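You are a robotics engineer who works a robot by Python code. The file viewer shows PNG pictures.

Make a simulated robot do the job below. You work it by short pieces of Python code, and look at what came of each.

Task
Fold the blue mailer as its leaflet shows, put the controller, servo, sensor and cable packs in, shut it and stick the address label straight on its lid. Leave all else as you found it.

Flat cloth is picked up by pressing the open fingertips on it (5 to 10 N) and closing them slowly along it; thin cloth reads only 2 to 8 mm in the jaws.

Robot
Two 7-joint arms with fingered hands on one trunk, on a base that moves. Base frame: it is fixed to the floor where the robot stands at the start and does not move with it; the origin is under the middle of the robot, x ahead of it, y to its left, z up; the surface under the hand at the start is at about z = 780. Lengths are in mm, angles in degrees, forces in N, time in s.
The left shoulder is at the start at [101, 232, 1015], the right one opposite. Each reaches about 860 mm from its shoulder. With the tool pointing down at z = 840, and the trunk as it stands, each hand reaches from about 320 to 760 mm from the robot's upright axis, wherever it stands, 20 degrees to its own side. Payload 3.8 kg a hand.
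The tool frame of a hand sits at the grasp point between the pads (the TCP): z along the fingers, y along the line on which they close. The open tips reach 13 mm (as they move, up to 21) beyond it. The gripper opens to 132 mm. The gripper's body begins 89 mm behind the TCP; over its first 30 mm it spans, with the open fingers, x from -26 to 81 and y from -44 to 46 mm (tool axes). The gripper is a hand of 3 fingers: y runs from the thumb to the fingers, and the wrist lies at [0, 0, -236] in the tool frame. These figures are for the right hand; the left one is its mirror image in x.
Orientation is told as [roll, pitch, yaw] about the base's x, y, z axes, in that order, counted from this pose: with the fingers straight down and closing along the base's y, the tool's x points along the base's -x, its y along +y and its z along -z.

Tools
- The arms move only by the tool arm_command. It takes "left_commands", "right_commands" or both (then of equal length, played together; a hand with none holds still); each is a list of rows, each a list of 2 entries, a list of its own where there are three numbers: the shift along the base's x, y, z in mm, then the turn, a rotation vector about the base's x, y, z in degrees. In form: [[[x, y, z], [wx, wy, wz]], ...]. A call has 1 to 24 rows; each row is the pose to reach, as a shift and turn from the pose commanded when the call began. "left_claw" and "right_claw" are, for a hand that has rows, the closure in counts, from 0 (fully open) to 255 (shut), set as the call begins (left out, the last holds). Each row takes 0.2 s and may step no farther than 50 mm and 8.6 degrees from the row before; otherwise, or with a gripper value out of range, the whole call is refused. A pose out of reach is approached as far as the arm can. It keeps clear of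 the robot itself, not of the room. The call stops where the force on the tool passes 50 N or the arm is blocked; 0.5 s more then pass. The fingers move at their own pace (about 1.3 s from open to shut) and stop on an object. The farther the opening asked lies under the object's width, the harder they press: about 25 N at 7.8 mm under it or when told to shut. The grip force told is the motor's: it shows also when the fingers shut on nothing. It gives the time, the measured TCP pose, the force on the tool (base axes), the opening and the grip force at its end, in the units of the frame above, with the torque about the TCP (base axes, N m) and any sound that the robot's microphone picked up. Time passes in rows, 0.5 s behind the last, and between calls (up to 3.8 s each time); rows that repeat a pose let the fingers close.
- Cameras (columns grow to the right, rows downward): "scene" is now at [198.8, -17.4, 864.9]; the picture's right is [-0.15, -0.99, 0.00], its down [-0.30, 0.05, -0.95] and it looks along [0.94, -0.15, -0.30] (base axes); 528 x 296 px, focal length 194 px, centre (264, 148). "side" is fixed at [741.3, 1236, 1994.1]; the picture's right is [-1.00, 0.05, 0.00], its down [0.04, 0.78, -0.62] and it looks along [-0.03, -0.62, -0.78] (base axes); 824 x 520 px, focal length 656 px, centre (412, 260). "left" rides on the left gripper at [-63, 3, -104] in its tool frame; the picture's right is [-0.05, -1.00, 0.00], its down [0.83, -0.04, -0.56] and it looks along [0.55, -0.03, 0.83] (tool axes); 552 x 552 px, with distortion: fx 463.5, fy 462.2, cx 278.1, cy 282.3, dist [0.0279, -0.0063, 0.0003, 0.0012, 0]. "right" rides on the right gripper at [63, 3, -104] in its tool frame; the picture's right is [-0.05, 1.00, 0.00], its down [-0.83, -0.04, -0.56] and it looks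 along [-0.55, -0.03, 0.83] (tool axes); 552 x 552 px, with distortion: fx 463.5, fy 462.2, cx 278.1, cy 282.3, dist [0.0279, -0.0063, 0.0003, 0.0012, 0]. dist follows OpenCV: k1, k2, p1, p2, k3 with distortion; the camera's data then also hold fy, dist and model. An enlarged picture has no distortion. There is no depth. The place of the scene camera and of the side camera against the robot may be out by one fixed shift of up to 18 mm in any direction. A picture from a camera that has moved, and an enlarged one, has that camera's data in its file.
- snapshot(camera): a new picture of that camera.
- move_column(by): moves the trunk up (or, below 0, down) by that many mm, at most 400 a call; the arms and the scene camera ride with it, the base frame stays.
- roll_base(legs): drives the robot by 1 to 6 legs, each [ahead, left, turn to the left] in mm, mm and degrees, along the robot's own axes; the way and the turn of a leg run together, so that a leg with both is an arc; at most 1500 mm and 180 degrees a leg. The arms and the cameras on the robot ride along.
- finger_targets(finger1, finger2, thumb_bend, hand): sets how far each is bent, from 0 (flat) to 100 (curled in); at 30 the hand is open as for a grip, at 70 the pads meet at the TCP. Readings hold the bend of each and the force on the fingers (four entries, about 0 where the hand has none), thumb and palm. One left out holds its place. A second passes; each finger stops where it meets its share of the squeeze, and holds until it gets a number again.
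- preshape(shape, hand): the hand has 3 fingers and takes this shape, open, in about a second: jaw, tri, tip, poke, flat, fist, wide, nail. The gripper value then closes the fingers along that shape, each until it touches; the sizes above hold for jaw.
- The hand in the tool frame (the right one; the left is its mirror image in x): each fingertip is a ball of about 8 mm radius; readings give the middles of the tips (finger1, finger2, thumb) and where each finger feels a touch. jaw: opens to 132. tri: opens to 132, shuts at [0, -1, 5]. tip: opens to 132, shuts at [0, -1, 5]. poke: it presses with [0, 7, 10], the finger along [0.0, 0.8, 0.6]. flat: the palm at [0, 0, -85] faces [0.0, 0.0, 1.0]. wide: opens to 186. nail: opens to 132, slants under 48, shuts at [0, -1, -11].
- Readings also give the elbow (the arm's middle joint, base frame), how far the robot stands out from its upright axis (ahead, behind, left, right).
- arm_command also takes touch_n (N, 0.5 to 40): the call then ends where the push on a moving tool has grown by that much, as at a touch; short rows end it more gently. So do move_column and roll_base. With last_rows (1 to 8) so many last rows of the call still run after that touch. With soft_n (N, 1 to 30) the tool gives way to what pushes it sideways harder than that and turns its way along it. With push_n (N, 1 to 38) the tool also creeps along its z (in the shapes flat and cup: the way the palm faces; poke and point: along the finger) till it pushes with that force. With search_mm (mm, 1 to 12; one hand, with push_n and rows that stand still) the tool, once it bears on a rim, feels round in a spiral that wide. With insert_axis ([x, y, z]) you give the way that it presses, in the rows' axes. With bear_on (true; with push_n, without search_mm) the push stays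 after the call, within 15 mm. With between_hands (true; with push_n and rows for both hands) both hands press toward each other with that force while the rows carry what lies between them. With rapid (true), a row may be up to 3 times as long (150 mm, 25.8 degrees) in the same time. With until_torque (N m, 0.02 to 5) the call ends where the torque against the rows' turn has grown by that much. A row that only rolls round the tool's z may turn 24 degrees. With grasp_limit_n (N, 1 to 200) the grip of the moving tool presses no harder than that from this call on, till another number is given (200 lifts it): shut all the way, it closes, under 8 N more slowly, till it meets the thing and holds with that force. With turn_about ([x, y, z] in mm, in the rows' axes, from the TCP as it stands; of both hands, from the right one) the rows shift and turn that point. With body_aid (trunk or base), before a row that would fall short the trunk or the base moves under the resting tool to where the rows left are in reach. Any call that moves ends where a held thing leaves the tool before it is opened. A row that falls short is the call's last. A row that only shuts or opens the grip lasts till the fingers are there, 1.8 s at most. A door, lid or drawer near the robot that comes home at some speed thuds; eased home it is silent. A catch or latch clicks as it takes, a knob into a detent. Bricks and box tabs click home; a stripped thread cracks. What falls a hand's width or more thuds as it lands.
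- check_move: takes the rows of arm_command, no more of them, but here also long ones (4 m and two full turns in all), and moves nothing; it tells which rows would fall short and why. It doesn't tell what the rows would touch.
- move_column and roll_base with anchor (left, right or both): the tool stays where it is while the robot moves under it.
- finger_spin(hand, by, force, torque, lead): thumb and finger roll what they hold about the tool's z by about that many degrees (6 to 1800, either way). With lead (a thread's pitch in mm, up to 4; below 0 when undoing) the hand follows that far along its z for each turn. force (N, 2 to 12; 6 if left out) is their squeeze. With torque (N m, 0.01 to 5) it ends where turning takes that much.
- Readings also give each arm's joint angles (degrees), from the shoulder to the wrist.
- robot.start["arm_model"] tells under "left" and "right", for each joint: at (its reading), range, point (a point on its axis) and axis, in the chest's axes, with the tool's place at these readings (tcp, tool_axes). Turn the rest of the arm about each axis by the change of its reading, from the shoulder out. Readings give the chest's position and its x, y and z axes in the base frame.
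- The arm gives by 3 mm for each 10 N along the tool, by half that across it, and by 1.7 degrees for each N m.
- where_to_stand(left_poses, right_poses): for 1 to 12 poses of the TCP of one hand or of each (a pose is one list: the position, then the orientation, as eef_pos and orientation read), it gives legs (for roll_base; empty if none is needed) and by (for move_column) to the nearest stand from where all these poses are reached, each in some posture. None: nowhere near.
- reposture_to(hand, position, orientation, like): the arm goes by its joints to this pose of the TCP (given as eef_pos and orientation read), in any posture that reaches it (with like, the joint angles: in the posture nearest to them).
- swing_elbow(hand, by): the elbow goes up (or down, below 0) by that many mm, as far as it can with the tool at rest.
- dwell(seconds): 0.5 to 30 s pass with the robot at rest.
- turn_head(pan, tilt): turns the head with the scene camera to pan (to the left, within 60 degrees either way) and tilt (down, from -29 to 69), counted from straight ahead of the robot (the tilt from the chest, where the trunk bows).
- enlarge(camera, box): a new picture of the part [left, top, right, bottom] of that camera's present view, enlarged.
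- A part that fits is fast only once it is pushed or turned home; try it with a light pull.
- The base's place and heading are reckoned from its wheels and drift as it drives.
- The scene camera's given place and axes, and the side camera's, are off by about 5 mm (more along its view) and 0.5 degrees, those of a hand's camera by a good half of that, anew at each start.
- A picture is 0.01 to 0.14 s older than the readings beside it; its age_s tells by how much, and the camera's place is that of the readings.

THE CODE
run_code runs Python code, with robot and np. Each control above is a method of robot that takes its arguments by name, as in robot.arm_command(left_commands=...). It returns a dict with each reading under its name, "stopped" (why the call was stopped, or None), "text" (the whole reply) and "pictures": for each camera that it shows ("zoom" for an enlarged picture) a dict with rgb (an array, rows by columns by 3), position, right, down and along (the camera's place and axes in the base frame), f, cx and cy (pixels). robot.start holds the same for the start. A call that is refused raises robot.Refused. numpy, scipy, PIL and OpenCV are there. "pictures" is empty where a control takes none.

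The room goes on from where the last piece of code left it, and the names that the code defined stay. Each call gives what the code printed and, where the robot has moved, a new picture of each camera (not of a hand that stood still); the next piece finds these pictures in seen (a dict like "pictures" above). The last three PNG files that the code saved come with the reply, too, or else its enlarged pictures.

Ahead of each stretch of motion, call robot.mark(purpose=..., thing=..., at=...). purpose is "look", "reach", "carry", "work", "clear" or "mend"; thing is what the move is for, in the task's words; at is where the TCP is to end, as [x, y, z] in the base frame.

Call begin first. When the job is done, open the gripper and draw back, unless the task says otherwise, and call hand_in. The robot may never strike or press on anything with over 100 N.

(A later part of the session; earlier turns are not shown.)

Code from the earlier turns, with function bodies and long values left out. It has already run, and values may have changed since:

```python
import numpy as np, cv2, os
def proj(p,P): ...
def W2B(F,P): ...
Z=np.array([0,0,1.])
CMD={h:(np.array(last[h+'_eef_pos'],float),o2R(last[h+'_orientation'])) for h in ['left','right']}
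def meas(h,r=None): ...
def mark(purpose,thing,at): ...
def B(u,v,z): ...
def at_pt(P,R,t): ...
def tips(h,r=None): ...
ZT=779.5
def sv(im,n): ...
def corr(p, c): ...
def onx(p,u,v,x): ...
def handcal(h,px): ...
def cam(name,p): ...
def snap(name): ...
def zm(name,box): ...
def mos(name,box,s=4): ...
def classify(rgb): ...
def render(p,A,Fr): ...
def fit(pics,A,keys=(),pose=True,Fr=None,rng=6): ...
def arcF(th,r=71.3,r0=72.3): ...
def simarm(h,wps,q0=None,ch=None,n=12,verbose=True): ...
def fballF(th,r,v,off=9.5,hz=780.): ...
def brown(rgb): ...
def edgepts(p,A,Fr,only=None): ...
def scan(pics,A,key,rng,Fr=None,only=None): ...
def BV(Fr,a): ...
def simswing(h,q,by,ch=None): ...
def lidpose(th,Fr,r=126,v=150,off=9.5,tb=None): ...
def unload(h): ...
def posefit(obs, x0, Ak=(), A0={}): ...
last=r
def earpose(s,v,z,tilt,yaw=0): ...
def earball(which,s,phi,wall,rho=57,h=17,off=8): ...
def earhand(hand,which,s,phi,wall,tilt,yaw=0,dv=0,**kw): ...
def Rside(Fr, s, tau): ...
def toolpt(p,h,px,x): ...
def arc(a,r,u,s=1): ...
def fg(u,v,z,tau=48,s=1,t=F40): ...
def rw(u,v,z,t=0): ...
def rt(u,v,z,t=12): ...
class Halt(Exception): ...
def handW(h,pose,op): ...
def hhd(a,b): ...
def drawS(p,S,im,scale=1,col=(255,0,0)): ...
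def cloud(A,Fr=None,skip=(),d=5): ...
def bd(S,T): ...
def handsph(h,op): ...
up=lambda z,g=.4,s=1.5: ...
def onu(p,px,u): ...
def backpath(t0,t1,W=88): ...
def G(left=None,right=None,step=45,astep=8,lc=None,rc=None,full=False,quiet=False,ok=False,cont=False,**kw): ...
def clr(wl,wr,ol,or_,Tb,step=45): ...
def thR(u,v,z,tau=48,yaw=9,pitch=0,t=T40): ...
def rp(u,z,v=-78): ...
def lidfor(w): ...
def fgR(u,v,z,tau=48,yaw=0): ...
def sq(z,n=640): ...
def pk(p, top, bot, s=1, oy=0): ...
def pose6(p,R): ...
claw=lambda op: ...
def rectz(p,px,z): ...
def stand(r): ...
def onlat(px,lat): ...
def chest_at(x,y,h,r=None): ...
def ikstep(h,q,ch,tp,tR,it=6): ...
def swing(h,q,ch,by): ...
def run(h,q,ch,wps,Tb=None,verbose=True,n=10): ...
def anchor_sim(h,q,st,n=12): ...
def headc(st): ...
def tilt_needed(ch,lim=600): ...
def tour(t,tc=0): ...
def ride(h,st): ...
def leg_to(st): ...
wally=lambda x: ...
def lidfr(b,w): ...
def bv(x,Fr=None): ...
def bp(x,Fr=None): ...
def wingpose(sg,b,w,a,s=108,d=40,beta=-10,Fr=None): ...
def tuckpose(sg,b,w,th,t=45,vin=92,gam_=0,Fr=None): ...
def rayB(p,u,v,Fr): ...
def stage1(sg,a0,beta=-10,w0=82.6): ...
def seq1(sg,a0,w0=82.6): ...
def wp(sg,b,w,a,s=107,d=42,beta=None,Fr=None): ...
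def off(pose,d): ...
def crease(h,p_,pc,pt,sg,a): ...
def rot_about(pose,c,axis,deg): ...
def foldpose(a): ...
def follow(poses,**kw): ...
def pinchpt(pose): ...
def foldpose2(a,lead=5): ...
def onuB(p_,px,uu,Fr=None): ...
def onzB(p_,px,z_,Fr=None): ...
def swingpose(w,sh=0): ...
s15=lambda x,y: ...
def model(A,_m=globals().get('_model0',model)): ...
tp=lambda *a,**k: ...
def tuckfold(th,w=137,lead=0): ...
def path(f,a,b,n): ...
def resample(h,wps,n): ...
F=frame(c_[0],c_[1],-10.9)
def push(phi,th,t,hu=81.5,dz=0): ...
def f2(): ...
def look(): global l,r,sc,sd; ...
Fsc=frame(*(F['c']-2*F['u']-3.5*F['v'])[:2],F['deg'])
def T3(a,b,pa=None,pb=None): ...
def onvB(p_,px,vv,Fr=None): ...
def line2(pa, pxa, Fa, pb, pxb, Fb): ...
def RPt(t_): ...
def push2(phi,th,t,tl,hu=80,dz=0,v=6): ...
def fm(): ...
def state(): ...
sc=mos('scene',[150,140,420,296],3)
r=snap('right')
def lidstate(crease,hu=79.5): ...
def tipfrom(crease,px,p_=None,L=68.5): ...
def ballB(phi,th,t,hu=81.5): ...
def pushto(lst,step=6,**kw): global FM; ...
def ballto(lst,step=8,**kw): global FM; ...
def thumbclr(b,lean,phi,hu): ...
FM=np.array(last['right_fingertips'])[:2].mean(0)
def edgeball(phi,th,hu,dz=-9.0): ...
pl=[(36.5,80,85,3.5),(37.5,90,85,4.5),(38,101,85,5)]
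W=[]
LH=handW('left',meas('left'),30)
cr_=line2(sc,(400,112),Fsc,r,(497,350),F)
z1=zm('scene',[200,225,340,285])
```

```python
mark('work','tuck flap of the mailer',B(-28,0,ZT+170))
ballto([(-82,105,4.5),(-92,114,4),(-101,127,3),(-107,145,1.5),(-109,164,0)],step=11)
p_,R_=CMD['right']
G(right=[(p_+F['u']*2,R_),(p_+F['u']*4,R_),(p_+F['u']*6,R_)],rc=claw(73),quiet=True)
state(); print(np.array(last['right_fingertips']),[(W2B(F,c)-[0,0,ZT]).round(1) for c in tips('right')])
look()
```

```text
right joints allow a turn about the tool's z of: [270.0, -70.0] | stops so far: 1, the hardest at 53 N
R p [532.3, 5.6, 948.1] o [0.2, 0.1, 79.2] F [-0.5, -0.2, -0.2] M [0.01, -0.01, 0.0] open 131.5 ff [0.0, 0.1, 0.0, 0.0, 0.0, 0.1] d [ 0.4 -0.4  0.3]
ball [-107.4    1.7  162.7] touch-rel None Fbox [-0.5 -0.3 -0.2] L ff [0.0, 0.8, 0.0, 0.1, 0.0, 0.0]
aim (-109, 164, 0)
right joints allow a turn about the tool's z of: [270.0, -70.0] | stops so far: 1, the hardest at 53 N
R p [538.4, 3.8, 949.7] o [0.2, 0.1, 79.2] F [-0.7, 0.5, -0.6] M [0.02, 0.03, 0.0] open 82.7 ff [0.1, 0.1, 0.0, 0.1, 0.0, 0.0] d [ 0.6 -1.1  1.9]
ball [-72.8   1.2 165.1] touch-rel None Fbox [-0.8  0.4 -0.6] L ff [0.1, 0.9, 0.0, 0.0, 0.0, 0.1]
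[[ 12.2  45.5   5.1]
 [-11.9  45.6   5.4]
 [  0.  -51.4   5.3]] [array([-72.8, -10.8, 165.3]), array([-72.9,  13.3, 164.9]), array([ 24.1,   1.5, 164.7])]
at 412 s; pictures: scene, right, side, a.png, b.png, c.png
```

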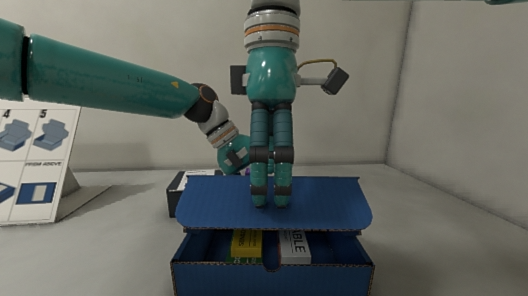

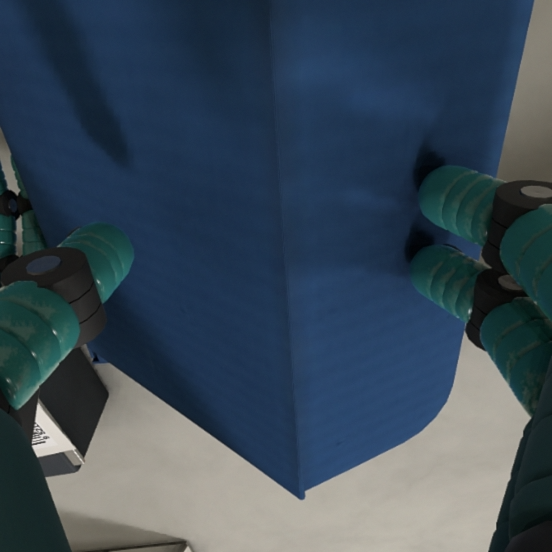

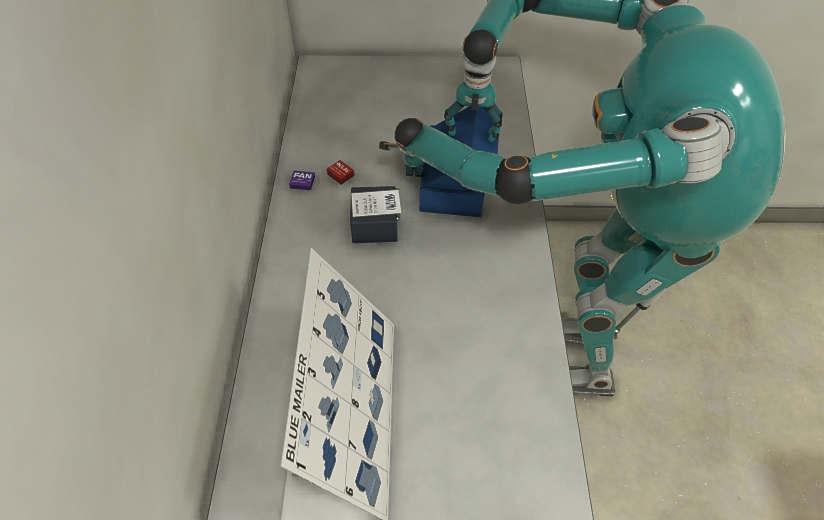

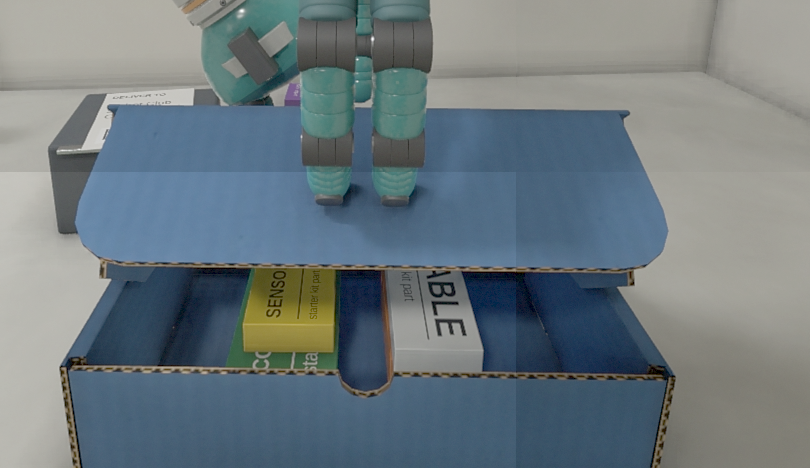

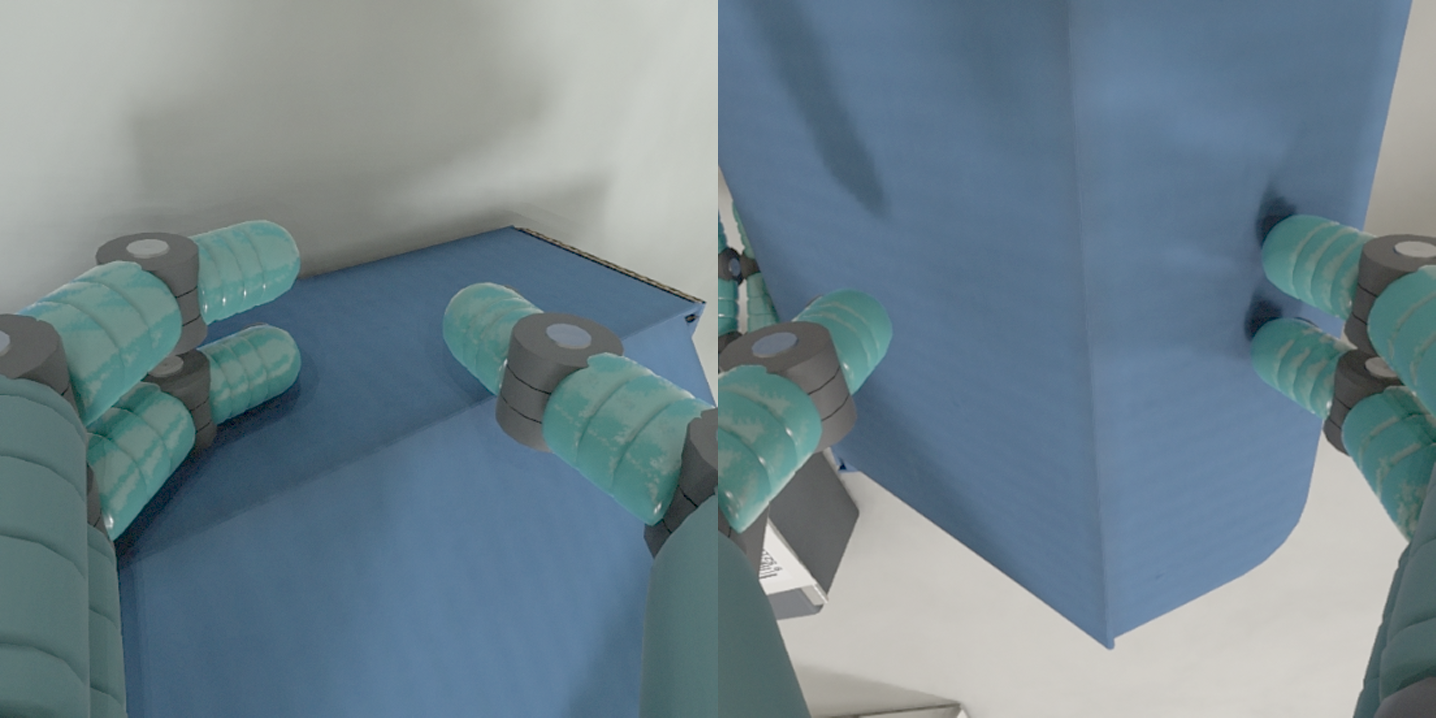

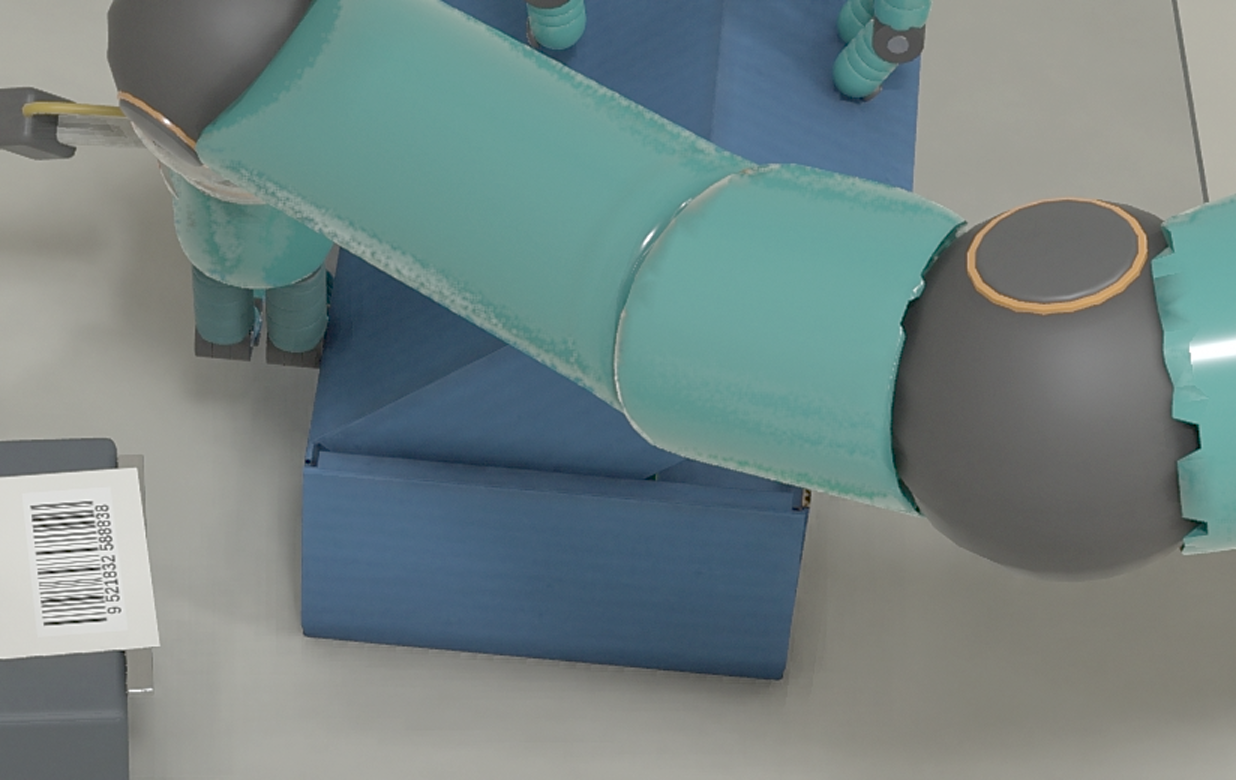

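```python
cr_=line2(sc,(400,110),Fsc,r,(286,280),F); tp_=line2(sc,(400,269),Fsc,r,(510,120),F)
print(cr_,tp_, np.linalg.norm((cr_-tp_)[[0,2]]), np.degrees(np.arctan2(tp_[2]-cr_[2],cr_[0]-tp_[0])), np.degrees(np.arctan2(cr_[2]-77,83-cr_[0])), np.hypot(cr_[2]-77,83-cr_[0]))
print([k for k in r.keys()]); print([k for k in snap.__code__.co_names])
rr=robot.snapshot(camera='right'); print([k for k in rr.keys()]); print(rr.get('right_fingertips'),rr.get('right_opening'))
```

```text
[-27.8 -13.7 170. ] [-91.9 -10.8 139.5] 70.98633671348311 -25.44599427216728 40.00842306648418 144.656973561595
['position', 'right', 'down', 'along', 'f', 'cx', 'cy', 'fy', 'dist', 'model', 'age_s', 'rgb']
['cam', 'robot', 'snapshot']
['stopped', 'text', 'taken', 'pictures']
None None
at 412 s; pictures: none, as the robot has not moved
```

```python
def faceball(phi,th,t,hu,Ln=146):
    p,e=np.radians(phi),np.radians(phi-th); cr=np.array([hu-Ln*np.cos(p),77+Ln*np.sin(p)])
    return cr+t*np.array([-np.cos(e),np.sin(e)])+8.3*np.array([np.sin(e),np.cos(e)])
W=[(*faceball(39.5,66,34,83),-1),(*faceball(39,80,34,84),-2),(*faceball(38.5,93,34,85.5),-3),(*faceball(38,106,34,86.5),-4)]
print(np.round(W,1))
mark('work','tuck flap of the mailer',B(W[-1][0]+45,0,ZT+W[-1][1]))
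ballto(W,step=6,cont=True)
print(np.array(last['right_fingertips']),[(W2B(F,c)-[0,0,ZT]).round(1) for c in tips('right')])
look()
```

```text
[[-63.8 162.1  -1. ]
 [-60.6 152.8  -2. ]
 [-55.3 145.   -3. ]
 [-49.  138.5  -4. ]]
right joints allow a turn about the tool's z of: [280.0, -60.0] | stops so far: 1, the hardest at 53 N
R p [560.1, -0.5, 918.8] o [4.2, 0.2, 79.3] F [-5.0, 0.5, 3.2] M [0.02, 0.13, 0.01] open 76.7 ff [2.7, 3.2, 0.1, 0.0, 0.0, 0.0] d [-1.1  0.5  0.6]
ball [-52.    0.8 137.1] touch-rel [[-1.4, -6.3, 0.8], [0.1, -7.0, 2.1], None] Fbox [-5.  -0.5  3.2] L ff [0.1, 3.3, 0.1, 0.0, 0.1, 0.0]
aim (np.float64(-48.98182019562674), np.float64(138.4715590676274), -4)
[[ 12.6  45.9   6.1]
 [-11.8  47.3   5.2]
 [ -0.1 -45.6   3.4]] [array([-51.3, -11.4, 136.6]), array([-52.8,  13. , 137.5]), array([ 40.1,   1.6, 132.6])]
at 414 s; pictures: scene, right, side, a.png, b.png, c.png
```

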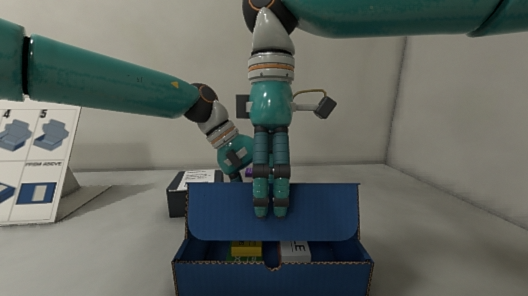

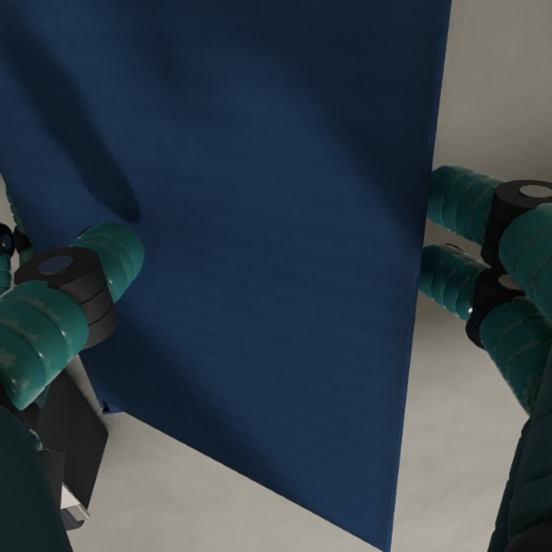

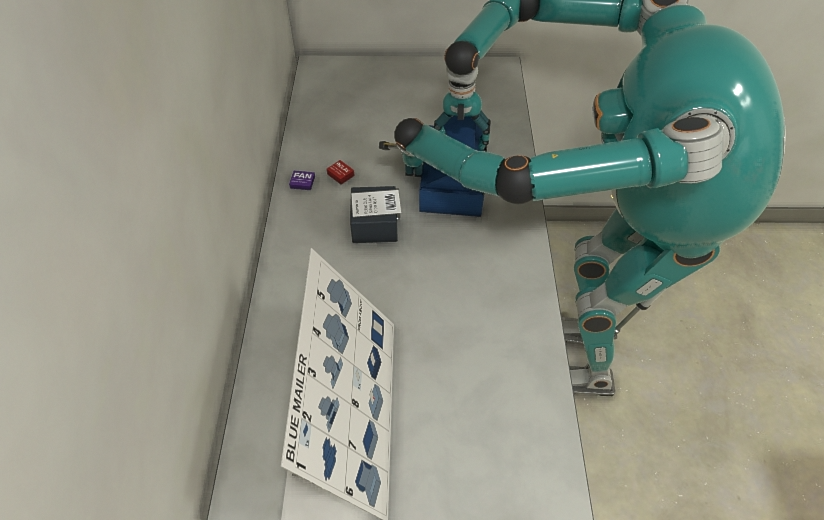

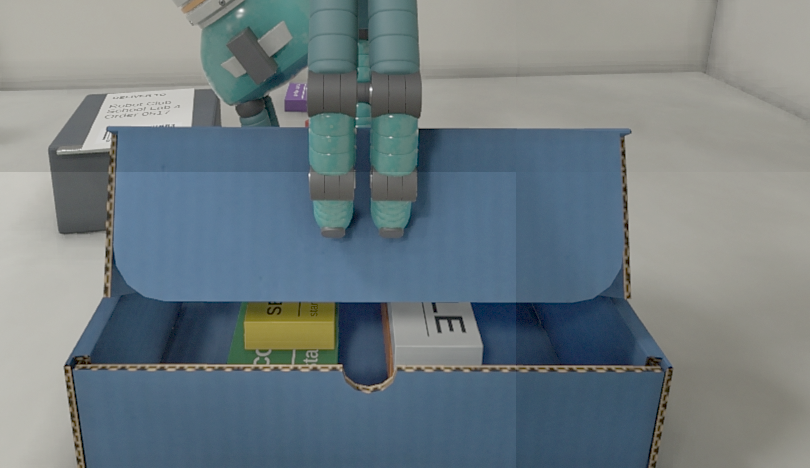

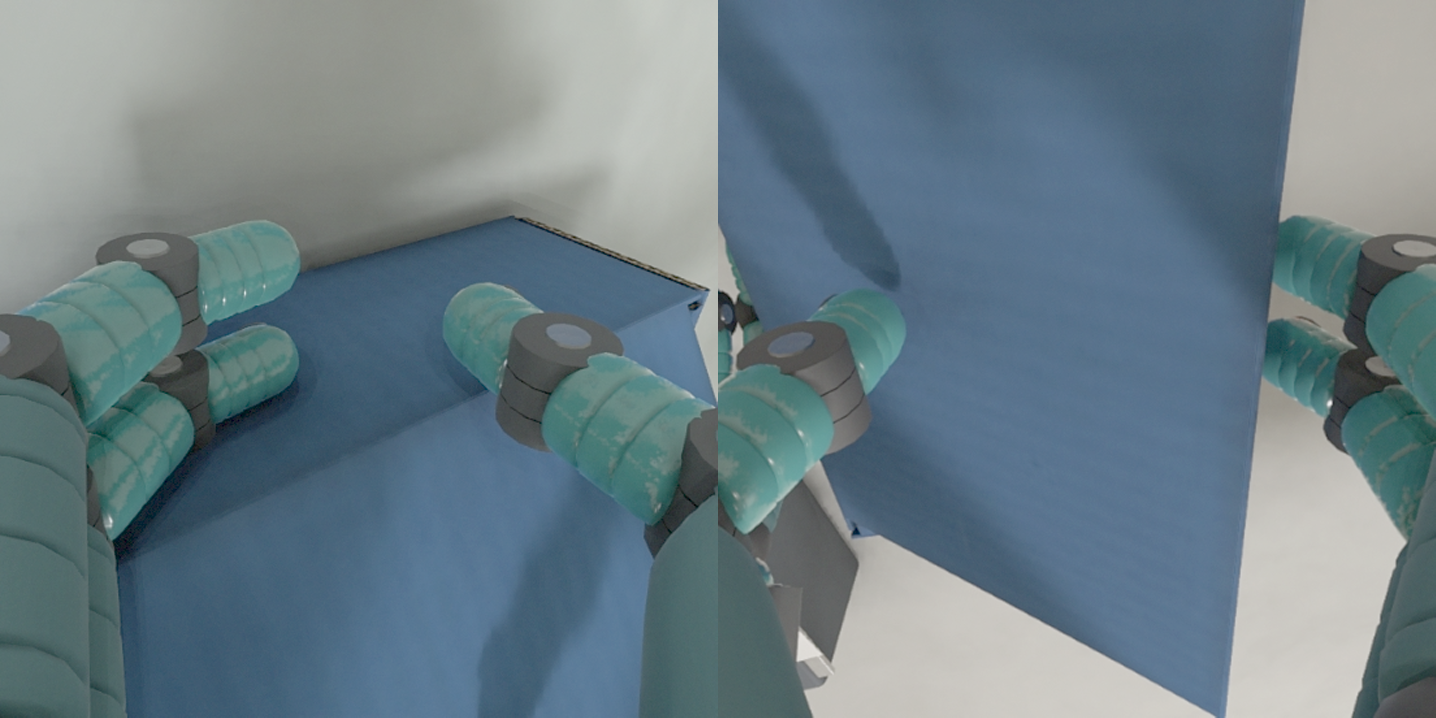

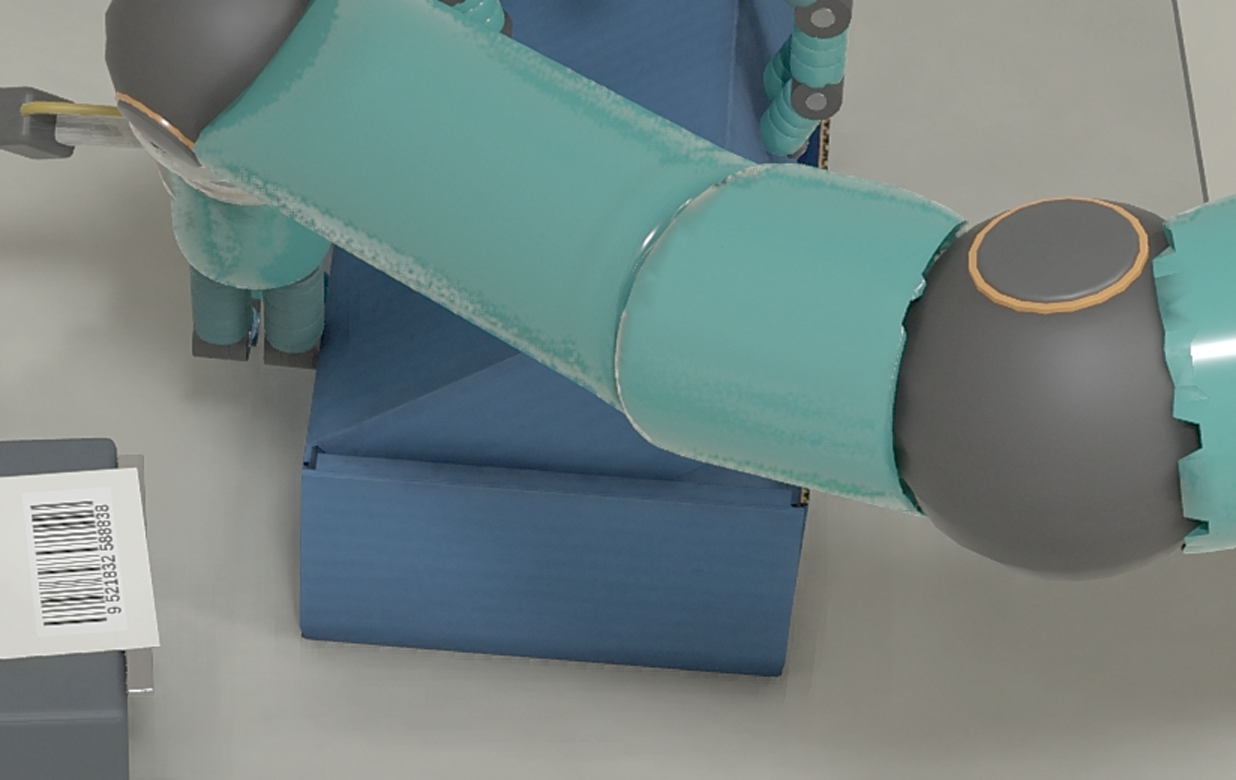

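```python
cr_=line2(sc,(400,129),Fsc,r,(421,280),F); print('crease',cr_); lidstate(cr_,85)
for px in [(100,367),(200,368),(300,369),(450,369),(640,369)]: print(onzB(sc,px,77.5,Fsc))
b=fm()[[0,2]]; c=cr_[[0,2]]; d=b-c; t=np.sqrt(d@d-8.5**2); e=np.arctan2(d[1],-d[0])-np.arctan2(8.5,t); tp=c+68.5*np.array([-np.cos(e),np.sin(e)]); print('tip',tp,np.linalg.norm(tp-[85,77]))
print(proj(sc,Fsc['o']+Fsc['u']*tp[0]+Z*(ZT+tp[1]-Fsc['o'][2])) if 'o' in Fsc else Fsc.keys())
```

```text
crease [-34.1 -13.5 164.1]
phi 36.2 len 147.6 theta 108.8 t 31.1
[-74.5 105.1  77.5]
[-73.3  65.4  77.5]
[-72.   25.7  77.5]
[-69.5 -33.8  77.5]
[ -66.2 -109.6   77.5]
tip [-55.64368426  99.07600698] 142.36571218859123
dict_keys(['c', 'u', 'v', 'deg'])
at 414 s; pictures: none, as the robot has not moved
```

```python
def hb(phi,rad,d=12.5): a=np.radians(phi-d); return np.array([85-rad*np.cos(a),77+rad*np.sin(a)])
W=[(*hb(32,150.5),-4),(*hb(27,151.2),-1),(*hb(22,151.6),4),(*hb(17,151.6),9)]
print(np.round(W,1))
mark('work','lid of the mailer',B(W[-1][0]+45,0,ZT+W[-1][1]+12))
ballto(W,step=6,cont=True)
print(np.array(last['right_fingertips']),[(W2B(F,c)-[0,0,ZT]).round(1) for c in tips('right')])
look()
```

```text
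[[-56.9 127.2  -4. ]
 [-61.4 114.9  -1. ]
 [-64.5 102.    4. ]
 [-66.1  88.9   9. ]]
right joints allow a turn about the tool's z of: [280.0, -70.0] | stops so far: 1, the hardest at 53 N
R p [545.2, 1.7, 883.2] o [-8.9, -0.1, 79.4] F [-3.0, -1.9, 3.3] M [-0.03, 0.0, 0.04] open 73.9 ff [1.7, 2.8, 0.1, 0.0, 2.8, 0.0] d [-0.3  0.6  2.6]
ball [-63.4   0.6  92. ] touch-rel [[-0.1, -6.8, 2.2], [0.1, -5.3, 1.5], [0.0, 2.8, 7.8]] Fbox [-2.6 -2.4  3.3] L ff [0.0, 3.9, 0.0, 0.0, 0.1, 0.0]
aim (np.float64(-66.1326677939422), np.float64(88.89439891234129), 9)
[[ 11.9  44.4   4.6]
 [-12.1  44.5   5.1]
 [ -0.1 -45.6   3.4]] [array([-63.3, -11.4,  92.3]), array([-63.4,  12.6,  91.8]), array([ 25.4,   1. , 107.4])]
at 416 s; pictures: scene, right, side, a.png, b.png, c.png
```

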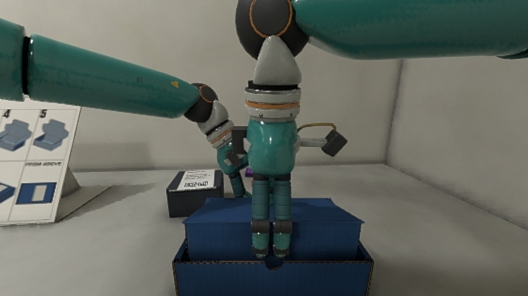

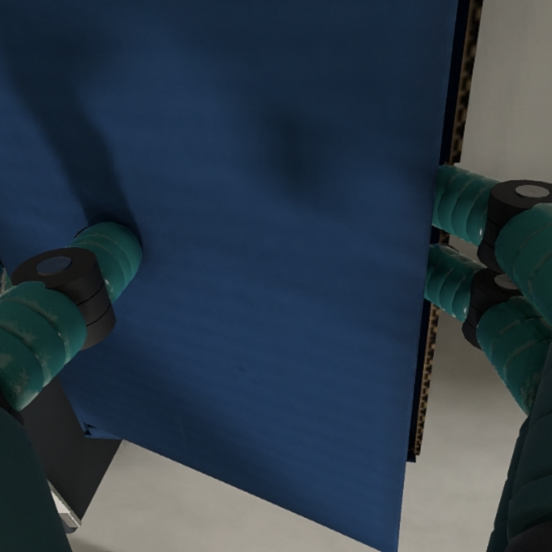

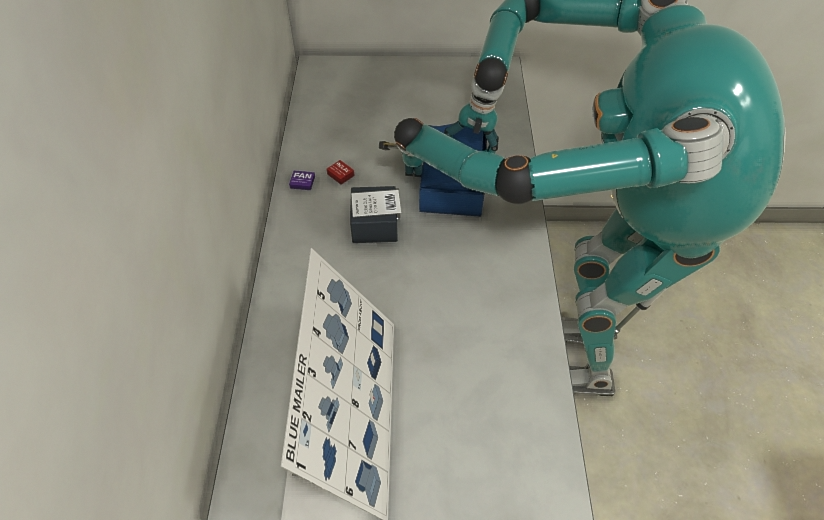

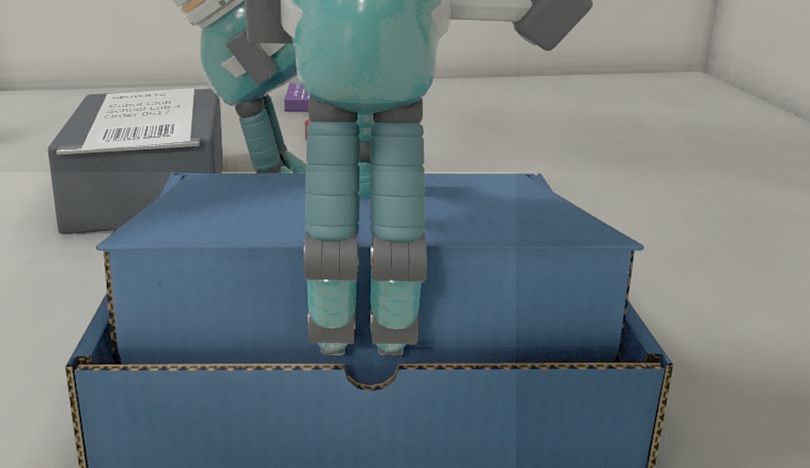

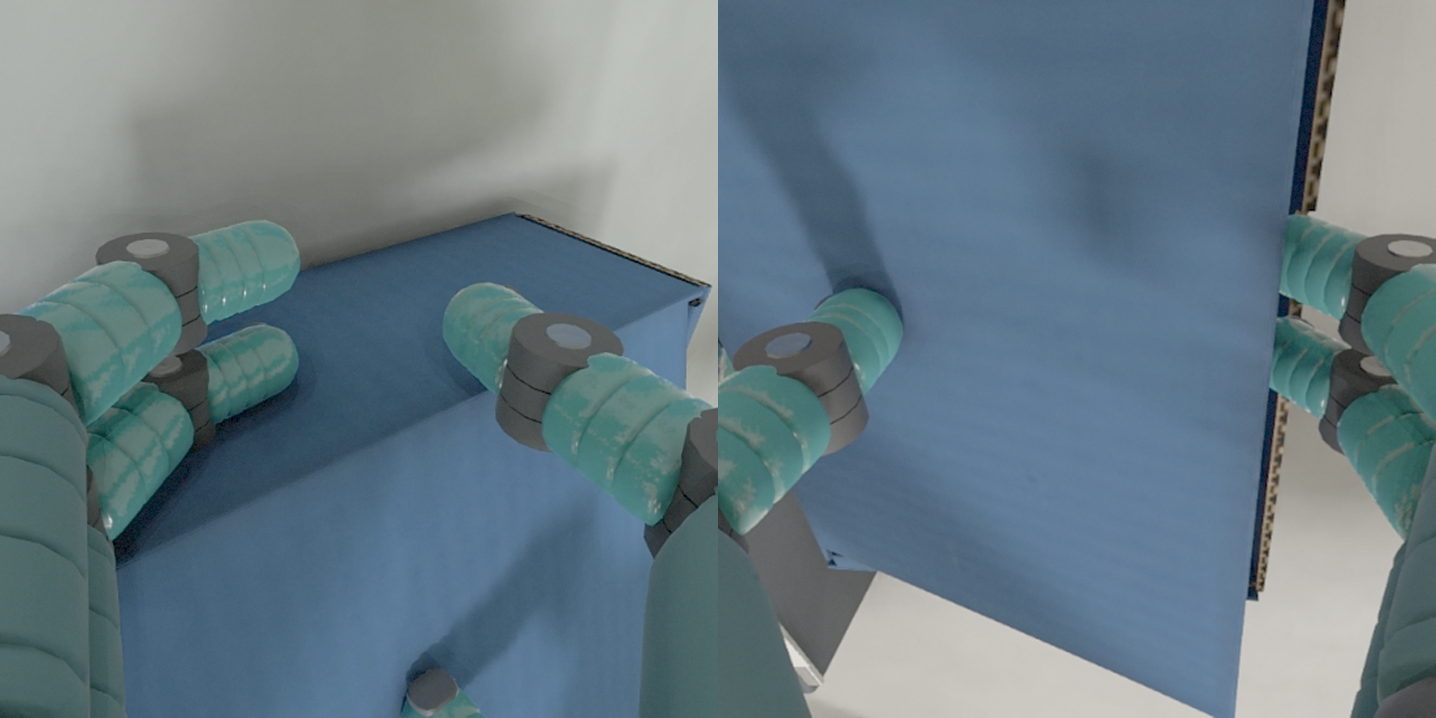

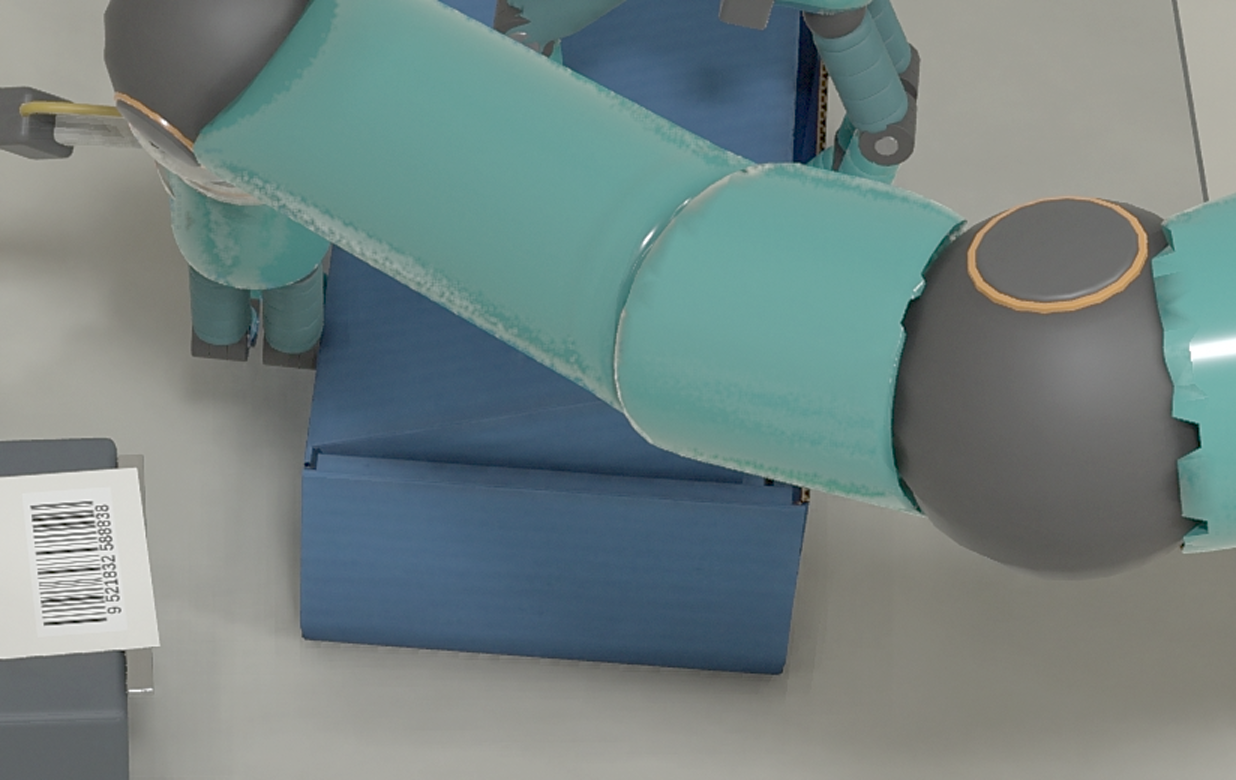

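```python
def thumbto(lst,step=8,v=0,**kw):
    TM=np.array(last['right_fingertips'])[2]; dR=meas('right')[0]-CMD['right'][0]
    W=[off(at_pt(B(u_,v,ZT+z_),RPt(tl),TM),dR) for u_,z_,tl in lst]
    r_=G(right=W,step=step,quiet=True,**kw); print([(W2B(F,c)-[0,0,ZT]).round(1) for c in tips('right')],last['right_finger forces']); return r_
mark('work','lid of the mailer',B(-87,0,ZT+92))
thumbto([(12,106,9),(-5,102,6),(-25,96.5,3),(-42,92,0)],step=9,cont=True)
look()
```

```text
right joints allow a turn about the tool's z of: [270.0, -80.0] | stops so far: 1, the hardest at 53 N
R p [482.4, 10.5, 874.9] o [-0.7, 0.0, 78.9] F [0.9, -0.1, 4.5] M [-0.03, -0.23, 0.03] open 69.8 ff [0.1, 0.1, 0.0, 0.0, 4.3, 0.1] d [ 3.3 -2.6  2.6]
[array([-128. ,  -14.4,   89.4]), array([-126.4,    9.6,   90.1]), array([-38.8,  -2.1,  91.5])] [0.1, 0.1, 0.0, 0.0, 4.3, 0.1]
at 419 s; pictures: scene, right, side, a.png, b.png, c.png
```

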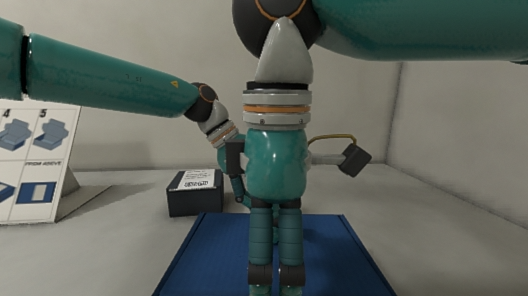

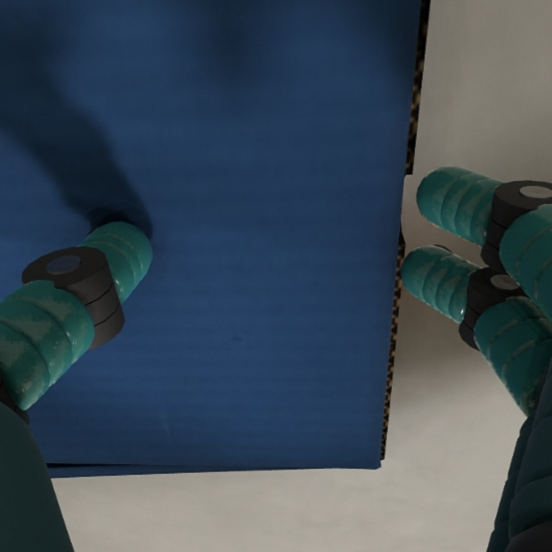

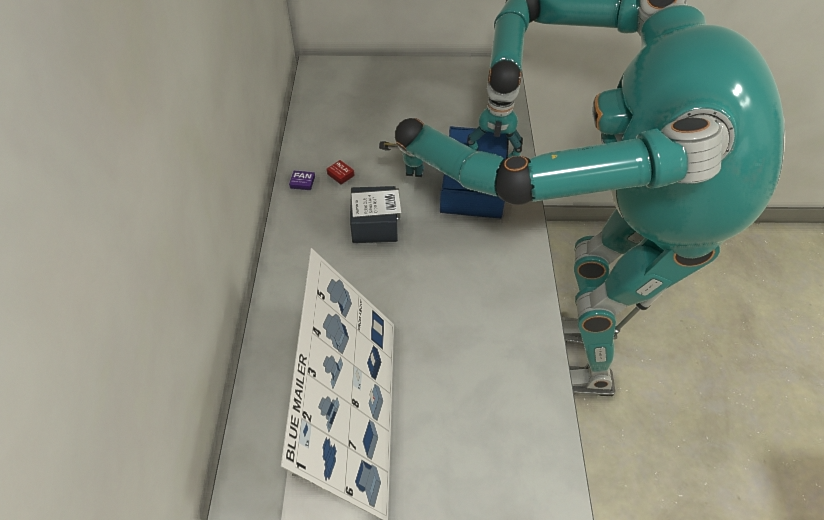

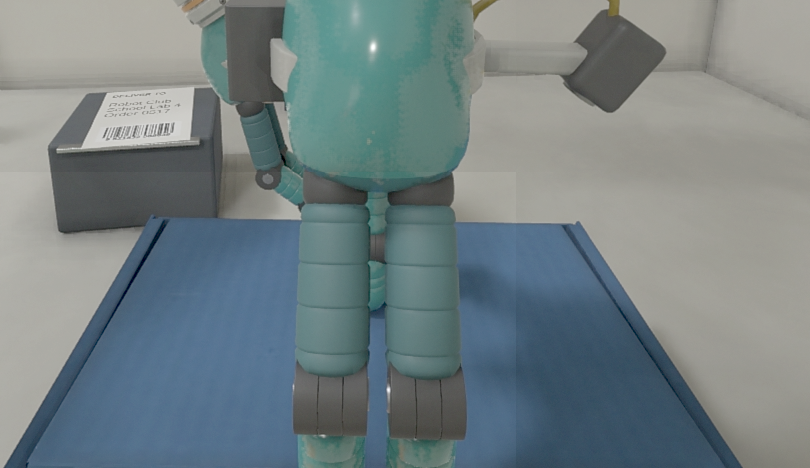

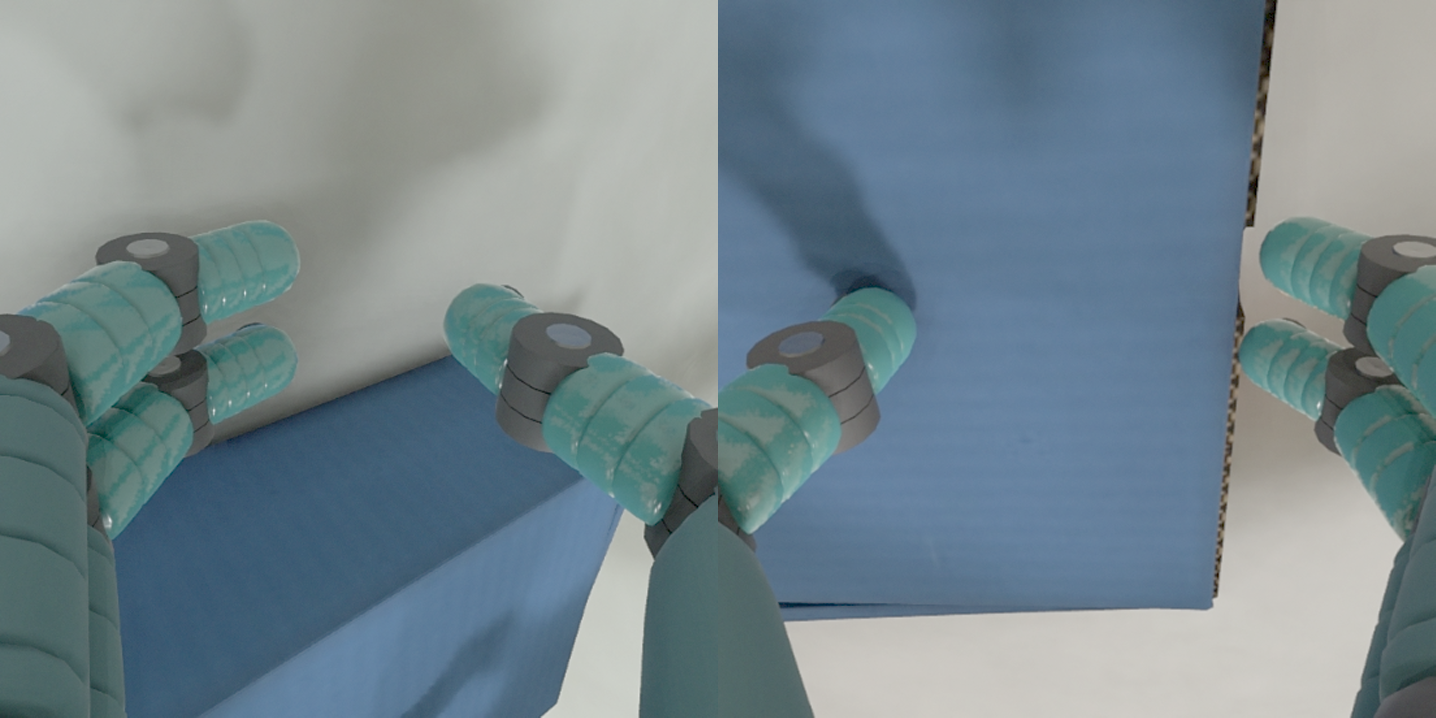

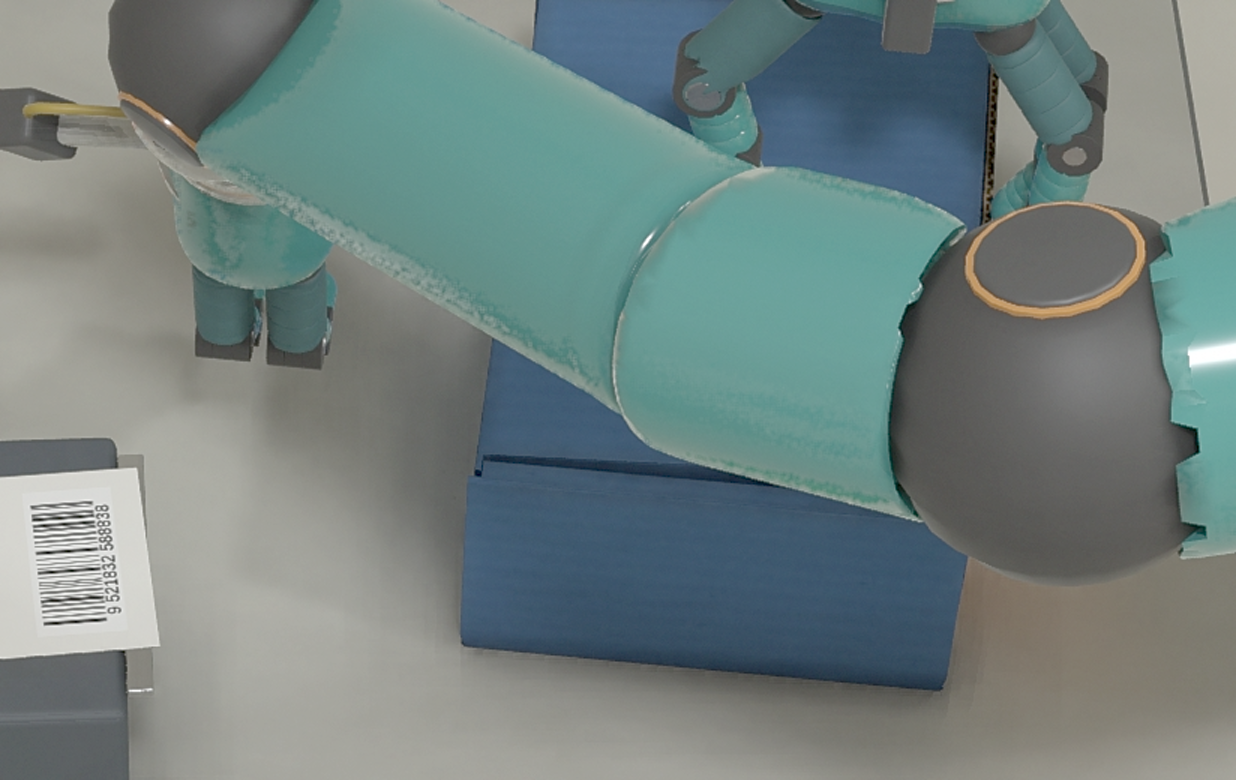

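```python
tt=W2B(F,tips('right')[2])-[0,0,ZT]
mark('work','lid of the mailer',B(-84,-2,ZT+90))
thumbto([(tt[0],88,-3),(tt[0],80,-6)],step=2.0,v=tt[1],touch_n=7,ok=True)
print(last['stopped'])
look()
```

```text
STOPPED: stopped in row 4 (right hand): the force on the tool changed by as much as was asked; the commanded pose now lies on the row's line, as far along as the tool got
right joints allow a turn about the tool's z of: [270.0, -70.0] | stops so far: 1, the hardest at 53 N | stopped in row 4 (right hand): the force on the tool changed by as much as was asked; the commanded pose now lies on the row's line, as far along as the tool got
L p [668.1, -26.7, 845.6] o [-35.5, -0.2, -10.6] F [-0.1, 0.1, 0.3] M [0.01, 0.0, 0.02] open 29.8 ff [0.0, 0.0, 0.1, 0.0, 0.1, 0.0] d [ 1.1 -1.3 -2.1]
R p [481.8, 12.3, 873.6] o [4.1, 0.2, 78.9] F [-0.2, -0.7, 3.6] M [-0.02, -0.13, 0.01] open 72.2 ff [0.0, 0.0, 0.1, 0.1, 3.2, 0.1] d [0. 0. 0.]
[array([-129.3,  -12.7,   91.8]), array([-129.6,   11.7,   92.3]), array([-39.8,  -0.7,  87.4])] [0.0, 0.0, 0.1, 0.1, 3.2, 0.1]
stopped in row 4 (right hand): the force on the tool changed by as much as was asked; the commanded pose now lies on the row's line, as far along as the tool got
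at 420 s; pictures: scene, right, side, a.png, b.png, c.png
```

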